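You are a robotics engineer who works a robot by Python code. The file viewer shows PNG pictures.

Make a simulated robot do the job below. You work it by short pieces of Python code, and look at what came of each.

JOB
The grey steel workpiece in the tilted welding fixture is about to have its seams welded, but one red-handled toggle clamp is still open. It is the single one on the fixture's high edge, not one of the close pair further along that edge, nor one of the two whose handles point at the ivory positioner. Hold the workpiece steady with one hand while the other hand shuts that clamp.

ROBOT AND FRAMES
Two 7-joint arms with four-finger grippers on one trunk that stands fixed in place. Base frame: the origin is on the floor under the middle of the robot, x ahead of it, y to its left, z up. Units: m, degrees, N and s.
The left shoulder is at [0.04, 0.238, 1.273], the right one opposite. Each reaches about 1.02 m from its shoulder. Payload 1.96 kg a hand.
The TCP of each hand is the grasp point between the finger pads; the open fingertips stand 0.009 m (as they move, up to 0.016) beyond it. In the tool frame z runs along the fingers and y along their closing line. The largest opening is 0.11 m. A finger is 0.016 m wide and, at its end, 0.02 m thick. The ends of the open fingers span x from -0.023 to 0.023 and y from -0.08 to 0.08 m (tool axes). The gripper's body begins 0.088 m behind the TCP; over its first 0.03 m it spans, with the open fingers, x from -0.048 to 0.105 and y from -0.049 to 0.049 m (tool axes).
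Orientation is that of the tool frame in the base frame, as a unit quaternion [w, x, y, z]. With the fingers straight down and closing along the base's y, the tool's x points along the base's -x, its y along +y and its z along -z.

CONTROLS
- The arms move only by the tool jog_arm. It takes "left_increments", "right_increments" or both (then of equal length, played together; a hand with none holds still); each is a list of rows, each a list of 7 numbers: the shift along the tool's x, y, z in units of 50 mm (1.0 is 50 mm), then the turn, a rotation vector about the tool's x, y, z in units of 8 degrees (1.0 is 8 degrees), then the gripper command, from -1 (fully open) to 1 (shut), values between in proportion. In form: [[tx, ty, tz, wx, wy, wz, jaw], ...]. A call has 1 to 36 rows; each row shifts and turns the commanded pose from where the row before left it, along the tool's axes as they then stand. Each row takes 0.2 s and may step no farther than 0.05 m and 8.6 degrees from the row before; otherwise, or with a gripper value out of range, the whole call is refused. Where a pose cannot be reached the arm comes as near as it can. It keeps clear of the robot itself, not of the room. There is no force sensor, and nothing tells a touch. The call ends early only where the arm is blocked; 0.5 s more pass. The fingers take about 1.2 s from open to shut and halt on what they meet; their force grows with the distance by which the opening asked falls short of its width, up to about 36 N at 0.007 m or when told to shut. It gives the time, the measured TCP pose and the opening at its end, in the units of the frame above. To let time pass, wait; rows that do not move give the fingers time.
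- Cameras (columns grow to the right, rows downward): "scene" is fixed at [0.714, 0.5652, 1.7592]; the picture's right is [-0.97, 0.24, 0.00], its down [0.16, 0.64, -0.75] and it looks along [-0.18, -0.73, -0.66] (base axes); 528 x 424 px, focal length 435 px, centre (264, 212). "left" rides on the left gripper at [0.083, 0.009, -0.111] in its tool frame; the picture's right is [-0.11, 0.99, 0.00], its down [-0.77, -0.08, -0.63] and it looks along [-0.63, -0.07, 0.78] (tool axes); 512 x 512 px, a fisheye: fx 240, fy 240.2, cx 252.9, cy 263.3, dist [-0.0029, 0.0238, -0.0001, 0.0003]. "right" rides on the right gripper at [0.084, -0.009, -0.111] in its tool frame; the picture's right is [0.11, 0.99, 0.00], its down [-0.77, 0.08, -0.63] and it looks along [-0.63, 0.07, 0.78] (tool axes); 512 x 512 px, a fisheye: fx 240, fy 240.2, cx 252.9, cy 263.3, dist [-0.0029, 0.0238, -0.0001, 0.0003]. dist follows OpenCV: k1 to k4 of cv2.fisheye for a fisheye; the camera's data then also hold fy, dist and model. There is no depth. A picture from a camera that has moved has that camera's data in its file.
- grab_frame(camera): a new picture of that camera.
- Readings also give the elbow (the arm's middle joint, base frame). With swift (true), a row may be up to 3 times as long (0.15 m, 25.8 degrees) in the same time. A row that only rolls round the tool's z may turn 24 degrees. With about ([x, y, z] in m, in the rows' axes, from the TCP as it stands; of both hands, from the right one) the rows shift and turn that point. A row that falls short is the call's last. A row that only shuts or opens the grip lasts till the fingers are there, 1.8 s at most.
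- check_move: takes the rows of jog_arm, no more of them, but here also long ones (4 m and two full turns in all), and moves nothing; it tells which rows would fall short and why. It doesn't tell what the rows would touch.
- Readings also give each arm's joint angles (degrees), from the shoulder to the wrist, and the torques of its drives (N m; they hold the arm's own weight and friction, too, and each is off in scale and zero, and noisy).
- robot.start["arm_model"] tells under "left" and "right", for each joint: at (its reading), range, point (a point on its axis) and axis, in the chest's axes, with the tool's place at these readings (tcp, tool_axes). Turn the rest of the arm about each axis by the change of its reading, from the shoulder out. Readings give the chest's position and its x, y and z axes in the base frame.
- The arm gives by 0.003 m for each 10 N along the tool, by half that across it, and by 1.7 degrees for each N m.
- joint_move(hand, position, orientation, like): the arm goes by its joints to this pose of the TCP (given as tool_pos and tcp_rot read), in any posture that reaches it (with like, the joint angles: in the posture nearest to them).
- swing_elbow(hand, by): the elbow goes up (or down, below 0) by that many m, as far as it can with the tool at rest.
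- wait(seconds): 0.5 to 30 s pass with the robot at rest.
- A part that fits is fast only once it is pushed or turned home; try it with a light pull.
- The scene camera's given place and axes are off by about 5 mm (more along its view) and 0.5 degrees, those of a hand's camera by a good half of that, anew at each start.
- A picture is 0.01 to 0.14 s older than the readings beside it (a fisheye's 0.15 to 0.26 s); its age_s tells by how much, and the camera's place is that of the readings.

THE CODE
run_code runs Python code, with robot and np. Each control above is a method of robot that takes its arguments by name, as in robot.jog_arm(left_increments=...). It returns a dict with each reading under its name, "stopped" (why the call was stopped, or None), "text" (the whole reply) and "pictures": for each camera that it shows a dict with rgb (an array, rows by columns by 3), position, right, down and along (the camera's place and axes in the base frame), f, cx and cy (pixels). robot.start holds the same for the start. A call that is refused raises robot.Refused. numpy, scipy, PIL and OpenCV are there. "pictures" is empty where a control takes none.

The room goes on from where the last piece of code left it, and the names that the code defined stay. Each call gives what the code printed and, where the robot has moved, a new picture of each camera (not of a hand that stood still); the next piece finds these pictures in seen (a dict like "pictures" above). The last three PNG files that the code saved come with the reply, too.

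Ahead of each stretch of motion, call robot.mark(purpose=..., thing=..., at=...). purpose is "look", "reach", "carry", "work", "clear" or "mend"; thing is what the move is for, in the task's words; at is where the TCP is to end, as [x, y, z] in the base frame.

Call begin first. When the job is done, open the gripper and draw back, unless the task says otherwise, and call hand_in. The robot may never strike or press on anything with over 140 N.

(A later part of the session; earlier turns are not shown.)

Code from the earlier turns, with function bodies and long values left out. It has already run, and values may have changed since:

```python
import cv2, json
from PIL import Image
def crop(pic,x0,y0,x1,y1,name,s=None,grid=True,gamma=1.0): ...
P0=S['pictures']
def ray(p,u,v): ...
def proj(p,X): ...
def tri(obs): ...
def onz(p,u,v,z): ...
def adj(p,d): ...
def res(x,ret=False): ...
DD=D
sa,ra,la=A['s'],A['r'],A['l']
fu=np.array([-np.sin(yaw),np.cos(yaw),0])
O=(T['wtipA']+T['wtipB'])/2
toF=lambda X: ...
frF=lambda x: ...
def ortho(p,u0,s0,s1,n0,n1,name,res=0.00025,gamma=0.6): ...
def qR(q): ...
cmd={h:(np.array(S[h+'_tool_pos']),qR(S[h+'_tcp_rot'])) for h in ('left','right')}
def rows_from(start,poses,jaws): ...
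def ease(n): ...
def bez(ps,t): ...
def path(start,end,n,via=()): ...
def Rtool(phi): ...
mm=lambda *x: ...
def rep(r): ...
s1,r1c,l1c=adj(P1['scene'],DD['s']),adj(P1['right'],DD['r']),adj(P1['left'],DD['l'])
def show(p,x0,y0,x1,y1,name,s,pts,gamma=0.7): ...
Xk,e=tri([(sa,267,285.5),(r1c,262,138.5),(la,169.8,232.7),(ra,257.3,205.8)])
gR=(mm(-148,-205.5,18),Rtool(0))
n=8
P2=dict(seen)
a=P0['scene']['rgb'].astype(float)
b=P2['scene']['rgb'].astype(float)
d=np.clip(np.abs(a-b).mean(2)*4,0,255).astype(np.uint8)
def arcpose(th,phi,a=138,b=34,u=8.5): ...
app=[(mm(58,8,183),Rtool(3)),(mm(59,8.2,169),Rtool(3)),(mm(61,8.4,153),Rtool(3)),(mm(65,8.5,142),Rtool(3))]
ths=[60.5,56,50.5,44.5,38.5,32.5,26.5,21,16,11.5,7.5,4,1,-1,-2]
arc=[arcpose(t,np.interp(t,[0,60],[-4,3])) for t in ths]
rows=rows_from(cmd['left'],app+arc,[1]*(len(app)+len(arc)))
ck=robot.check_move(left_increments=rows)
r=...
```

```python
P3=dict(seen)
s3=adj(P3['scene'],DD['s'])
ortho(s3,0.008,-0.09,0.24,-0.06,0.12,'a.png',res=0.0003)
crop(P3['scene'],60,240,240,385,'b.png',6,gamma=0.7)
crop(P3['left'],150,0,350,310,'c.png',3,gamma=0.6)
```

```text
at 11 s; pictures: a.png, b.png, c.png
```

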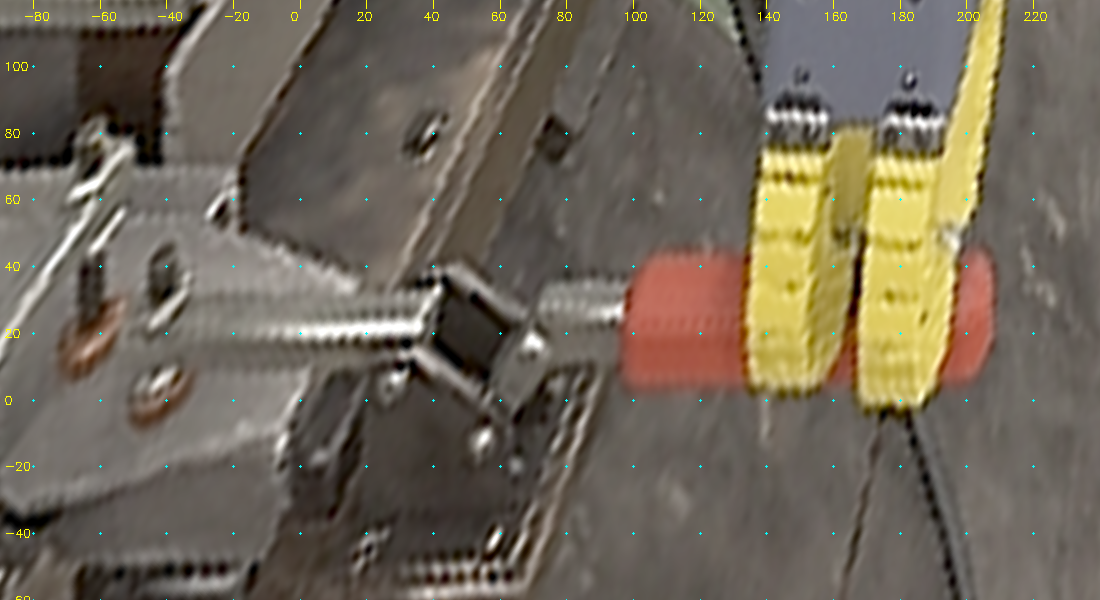

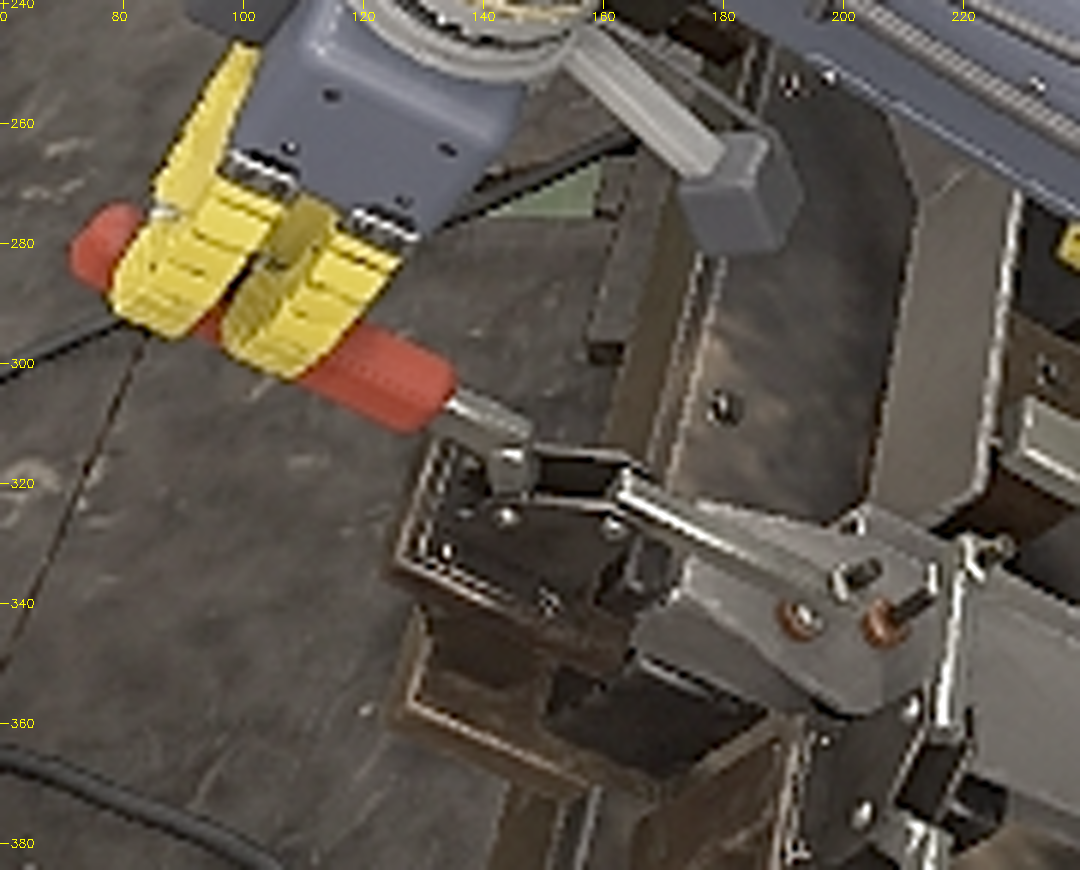

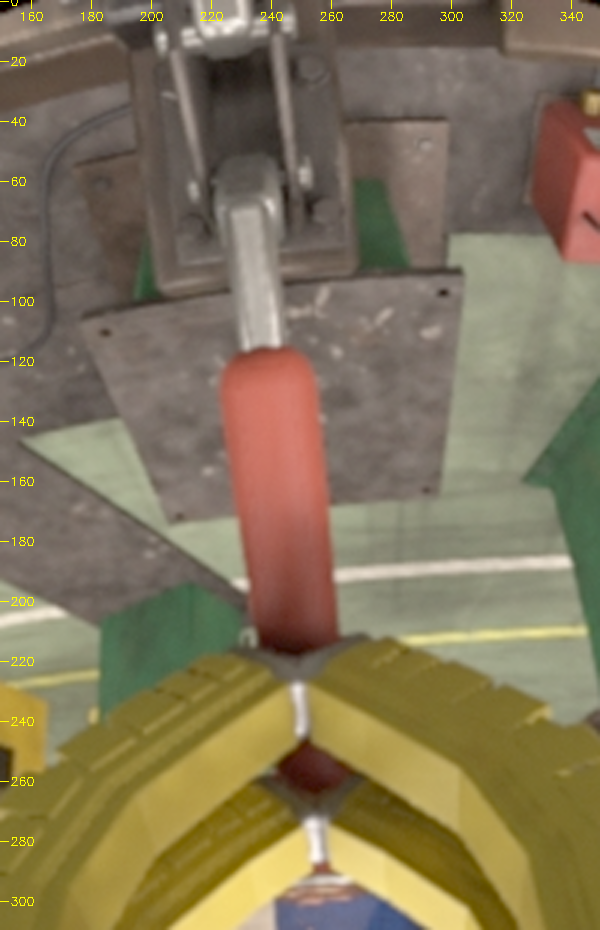

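```python
def onu(p,u,v,u0):
    o,d=ray(p,u,v); t=(u0-(o-O)@fu)/(d@fu); return toF(o+d*t)
def edges(p,u0,srange,nmid,half=0.035):
    out=[]
    img=p['rgb'].astype(np.float32); red=(img[...,0]-img[...,1])/(img[...,0]+img[...,1]+20)-1.0*np.clip((img[...,1]-img[...,2])/(img[...,1]+img[...,2]+20)-0.2,0,1)
    for s in srange:
        nn=np.arange(nmid-half,nmid+half,0.0002)
        uv=np.array([proj(p,frF([s,u0,n_])) for n_ in nn],np.float32)
        val=cv2.remap(red,uv[:,0][None],uv[:,1][None],cv2.INTER_LINEAR)[0]
        i=len(nn)//2
        if val[i]<0.22: continue
        a=i
        while a>0 and val[a]>0.2: a-=1
        b=i
        while b<len(nn)-1 and val[b]>0.2: b+=1
        out.append((s,nn[a],nn[b]))
    return np.array(out)*1000
for name,p,u0,sr,nm in [('h2',sa,-0.437,np.arange(.11,.19,.003),0.014),('h1',sa,-0.547,np.arange(.15,.23,.003),0.024),('target',s3,0.008,np.r_[np.arange(.106,.131,.003),0.198,0.200],0.025)]:
    E=edges(p,u0,sr,nm); print(name,np.degrees(np.arctan(np.polyfit(E[:,0],E[:,1],1)[0])).round(2),np.degrees(np.arctan(np.polyfit(E[:,0],E[:,2],1)[0])).round(2))
    if name=='target': print(E)
ortho(sa,-0.437,-0.07,0.26,-0.06,0.12,'a.png',res=0.0003)
```

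```text
h2 3.49 -5.3
h1 0.55 -0.35
target 1.18 -2.46
[[106.    2.   44.4]
 [109.    2.2  45.2]
 [112.    2.4  45.8]
 [115.    2.4  46. ]
 [118.    2.6  45.6]
 [121.    2.4  45.2]
 [124.    2.6  45.4]
 [127.    3.   45.4]
 [130.    2.6  45. ]
 [198.    3.8  38.4]
 [200.    4.4  44.8]]
at 11 s; pictures: a.png
```

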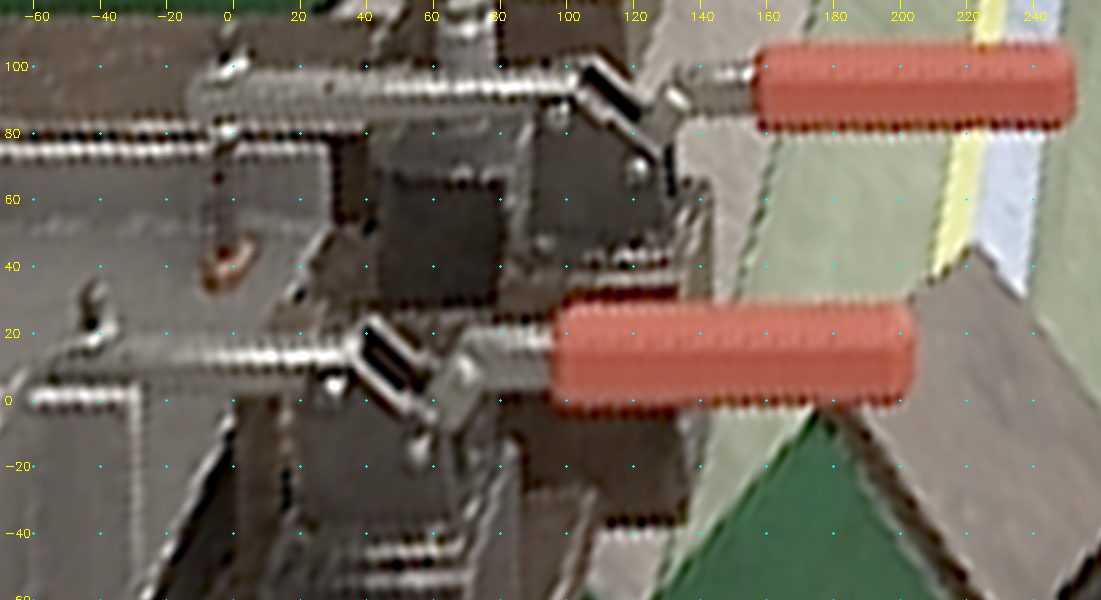

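```python
endL=(mm(50,50,215),Rtool(0))
n=12
pL=path(cmd['left'],endL,n,via=[mm(175,8.5,150)])
rows=rows_from(cmd['left'],pL,np.interp(np.arange(n),[0,3,9],[1,1,-1]))
print(np.linalg.norm(np.array(rows)[:,:3],axis=1).max())
robot.mark(purpose="clear",thing="left hand off the shut toggle clamp",at=[float(x) for x in endL[0]])
r=robot.jog_arm(left_increments=rows); cmd['left']=endL
print(r['stopped'],r['time']); rep(r); r4=r
g=robot.grab_frame(camera='scene'); s4=adj(g['pictures']['scene'],DD['s'])
E=edges(s4,0.008,np.arange(.112,.196,.003),0.025); print([np.degrees(np.arctan(np.polyfit(E[:,0],E[:,i],1)[0])).round(2) for i in (1,2)]); print(E[::4])
ortho(s4,0.008,-0.09,0.24,-0.06,0.12,'a.png',res=0.0003)
```

```text
0.5736510404010509
None 13.7
left F [ 48.2  50.7 215.1] err [-1.8  0.7  0.1] rot [-0.36  0.01  0.14] w 0.1099 tq [28.09, -4.15, 11.29, -1.94, -0.53, -0.59, 0.29]
right F [-147.9 -205.5   15.1] err [ 0.1 -0.  -2.9] rot [ 0.28 -0.2   0.28] w 0.0152 tq [31.63, -2.27, 13.18, 0.51, -1.3, -0.26, -0.14]
[np.float64(0.11), np.float64(0.93)]
[[112.    2.4  46.6]
 [124.    2.2  46. ]
 [136.    2.2  46.4]
 [148.    2.8  47. ]
 [160.    3.2  49.4]
 [172.    2.4  47.8]
 [184.    3.4  47.2]]
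at 14 s; pictures: scene, left, a.png
```

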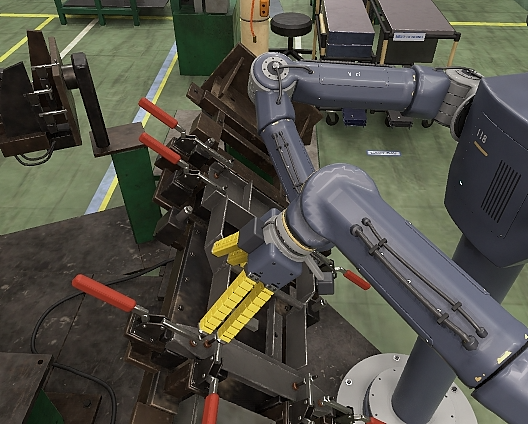

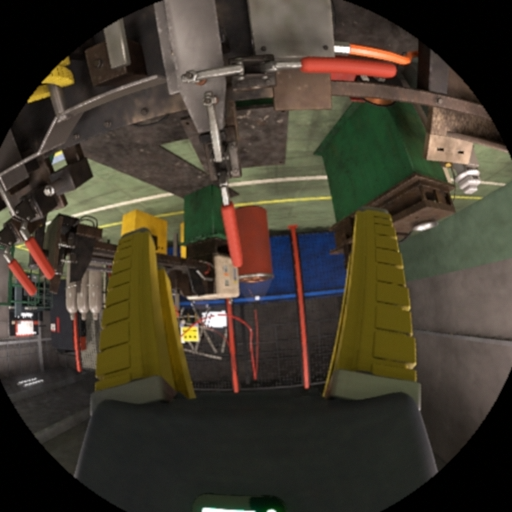

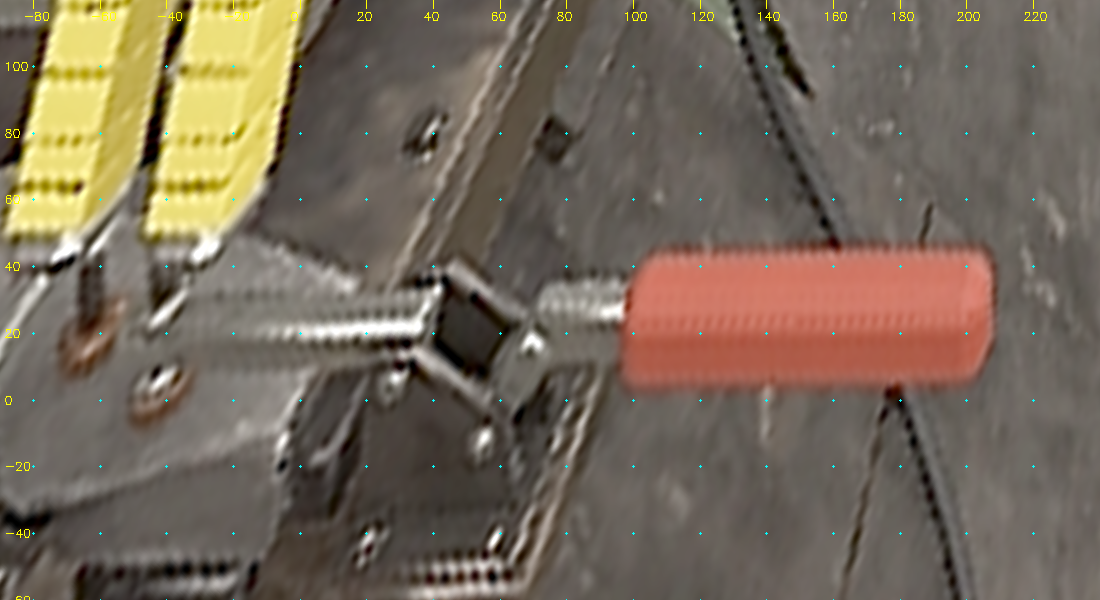

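```python
endR=(mm(-120,-235,195),Rtool(-8))
n=11
pR=path(cmd['right'],endR,n,via=[mm(-148,-205.5,130)])
rows=[[0,0,0,0,0,0,-0.1]]+rows_from(cmd['right'],pR,np.interp(np.arange(n),[0,2,8],[-0.1,-0.1,-1]))
ck=robot.check_move(right_increments=rows); print(ck['text'])
if 'every row is in reach' in ck['text']:
    robot.mark(purpose="clear",thing="right hand lets go of the grey steel workpiece",at=[float(x) for x in endR[0]])
    r=robot.jog_arm(right_increments=rows); cmd['right']=endR
    print(r['stopped'],r['time']); rep(r)
g=robot.grab_frame(camera='scene'); p5=g['pictures']['scene']; s5=adj(p5,DD['s'])
E=edges(s5,0.008,np.arange(.112,.196,.003),0.025); print([np.degrees(np.arctan(np.polyfit(E[:,0],E[:,i],1)[0])).round(2) for i in (1,2)],E.mean(0))
d=np.clip(np.abs(P0['scene']['rgb'].astype(float)-p5['rgb']).mean(2)*4,0,255).astype(np.uint8)
Image.fromarray(cv2.resize(d,None,fx=2,fy=2,interpolation=cv2.INTER_NEAREST)).save('a.png')
```

```text
every row is in reach
None 17.5
left F [ 48.1  50.9 215.7] err [-1.9  0.9  0.7] rot [-0.48  0.27  0.05] w 0.1099 tq [27.72, -3.74, 11.35, -2.14, -0.59, -0.49, 0.33]
right F [-119.9 -233.9  193.1] err [ 0.1  1.1 -1.9] rot [-0.38 -0.06 -0.01] w 0.1101 tq [24.45, -0.62, 10.19, -2.46, -0.36, 0.1, -0.02]
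[np.float64(0.14), np.float64(0.97)] [152.5      2.6429  47.0714]
at 18 s; pictures: scene, right, a.png
```

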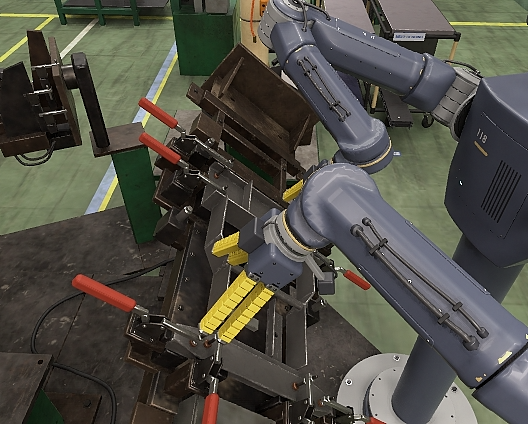

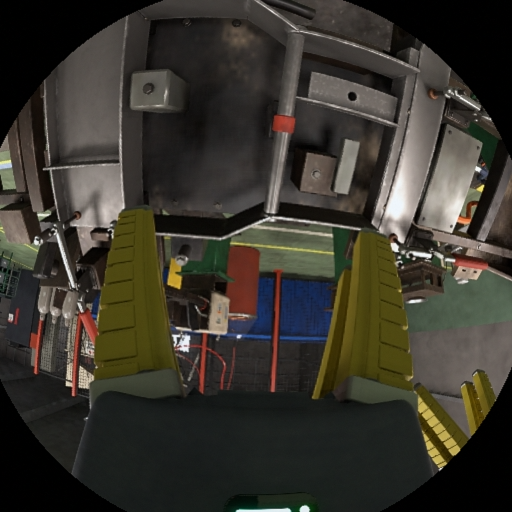

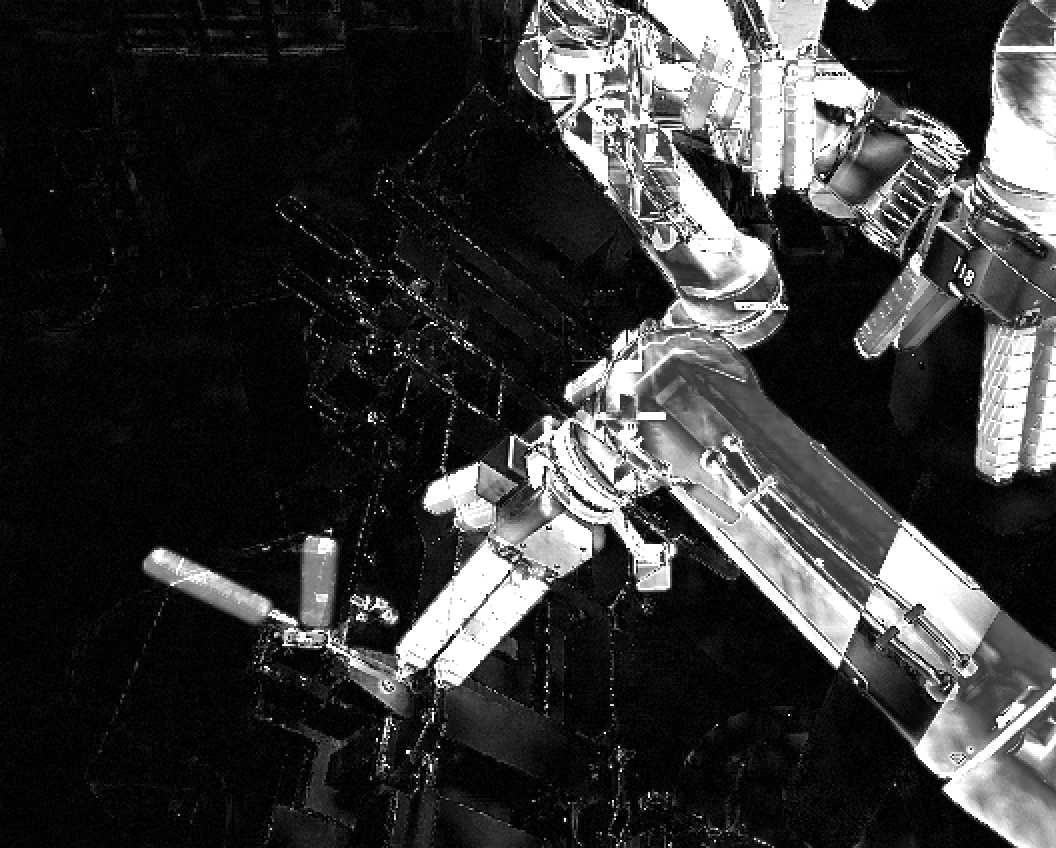

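Request:
hand_in()

```text
Handed in.
```

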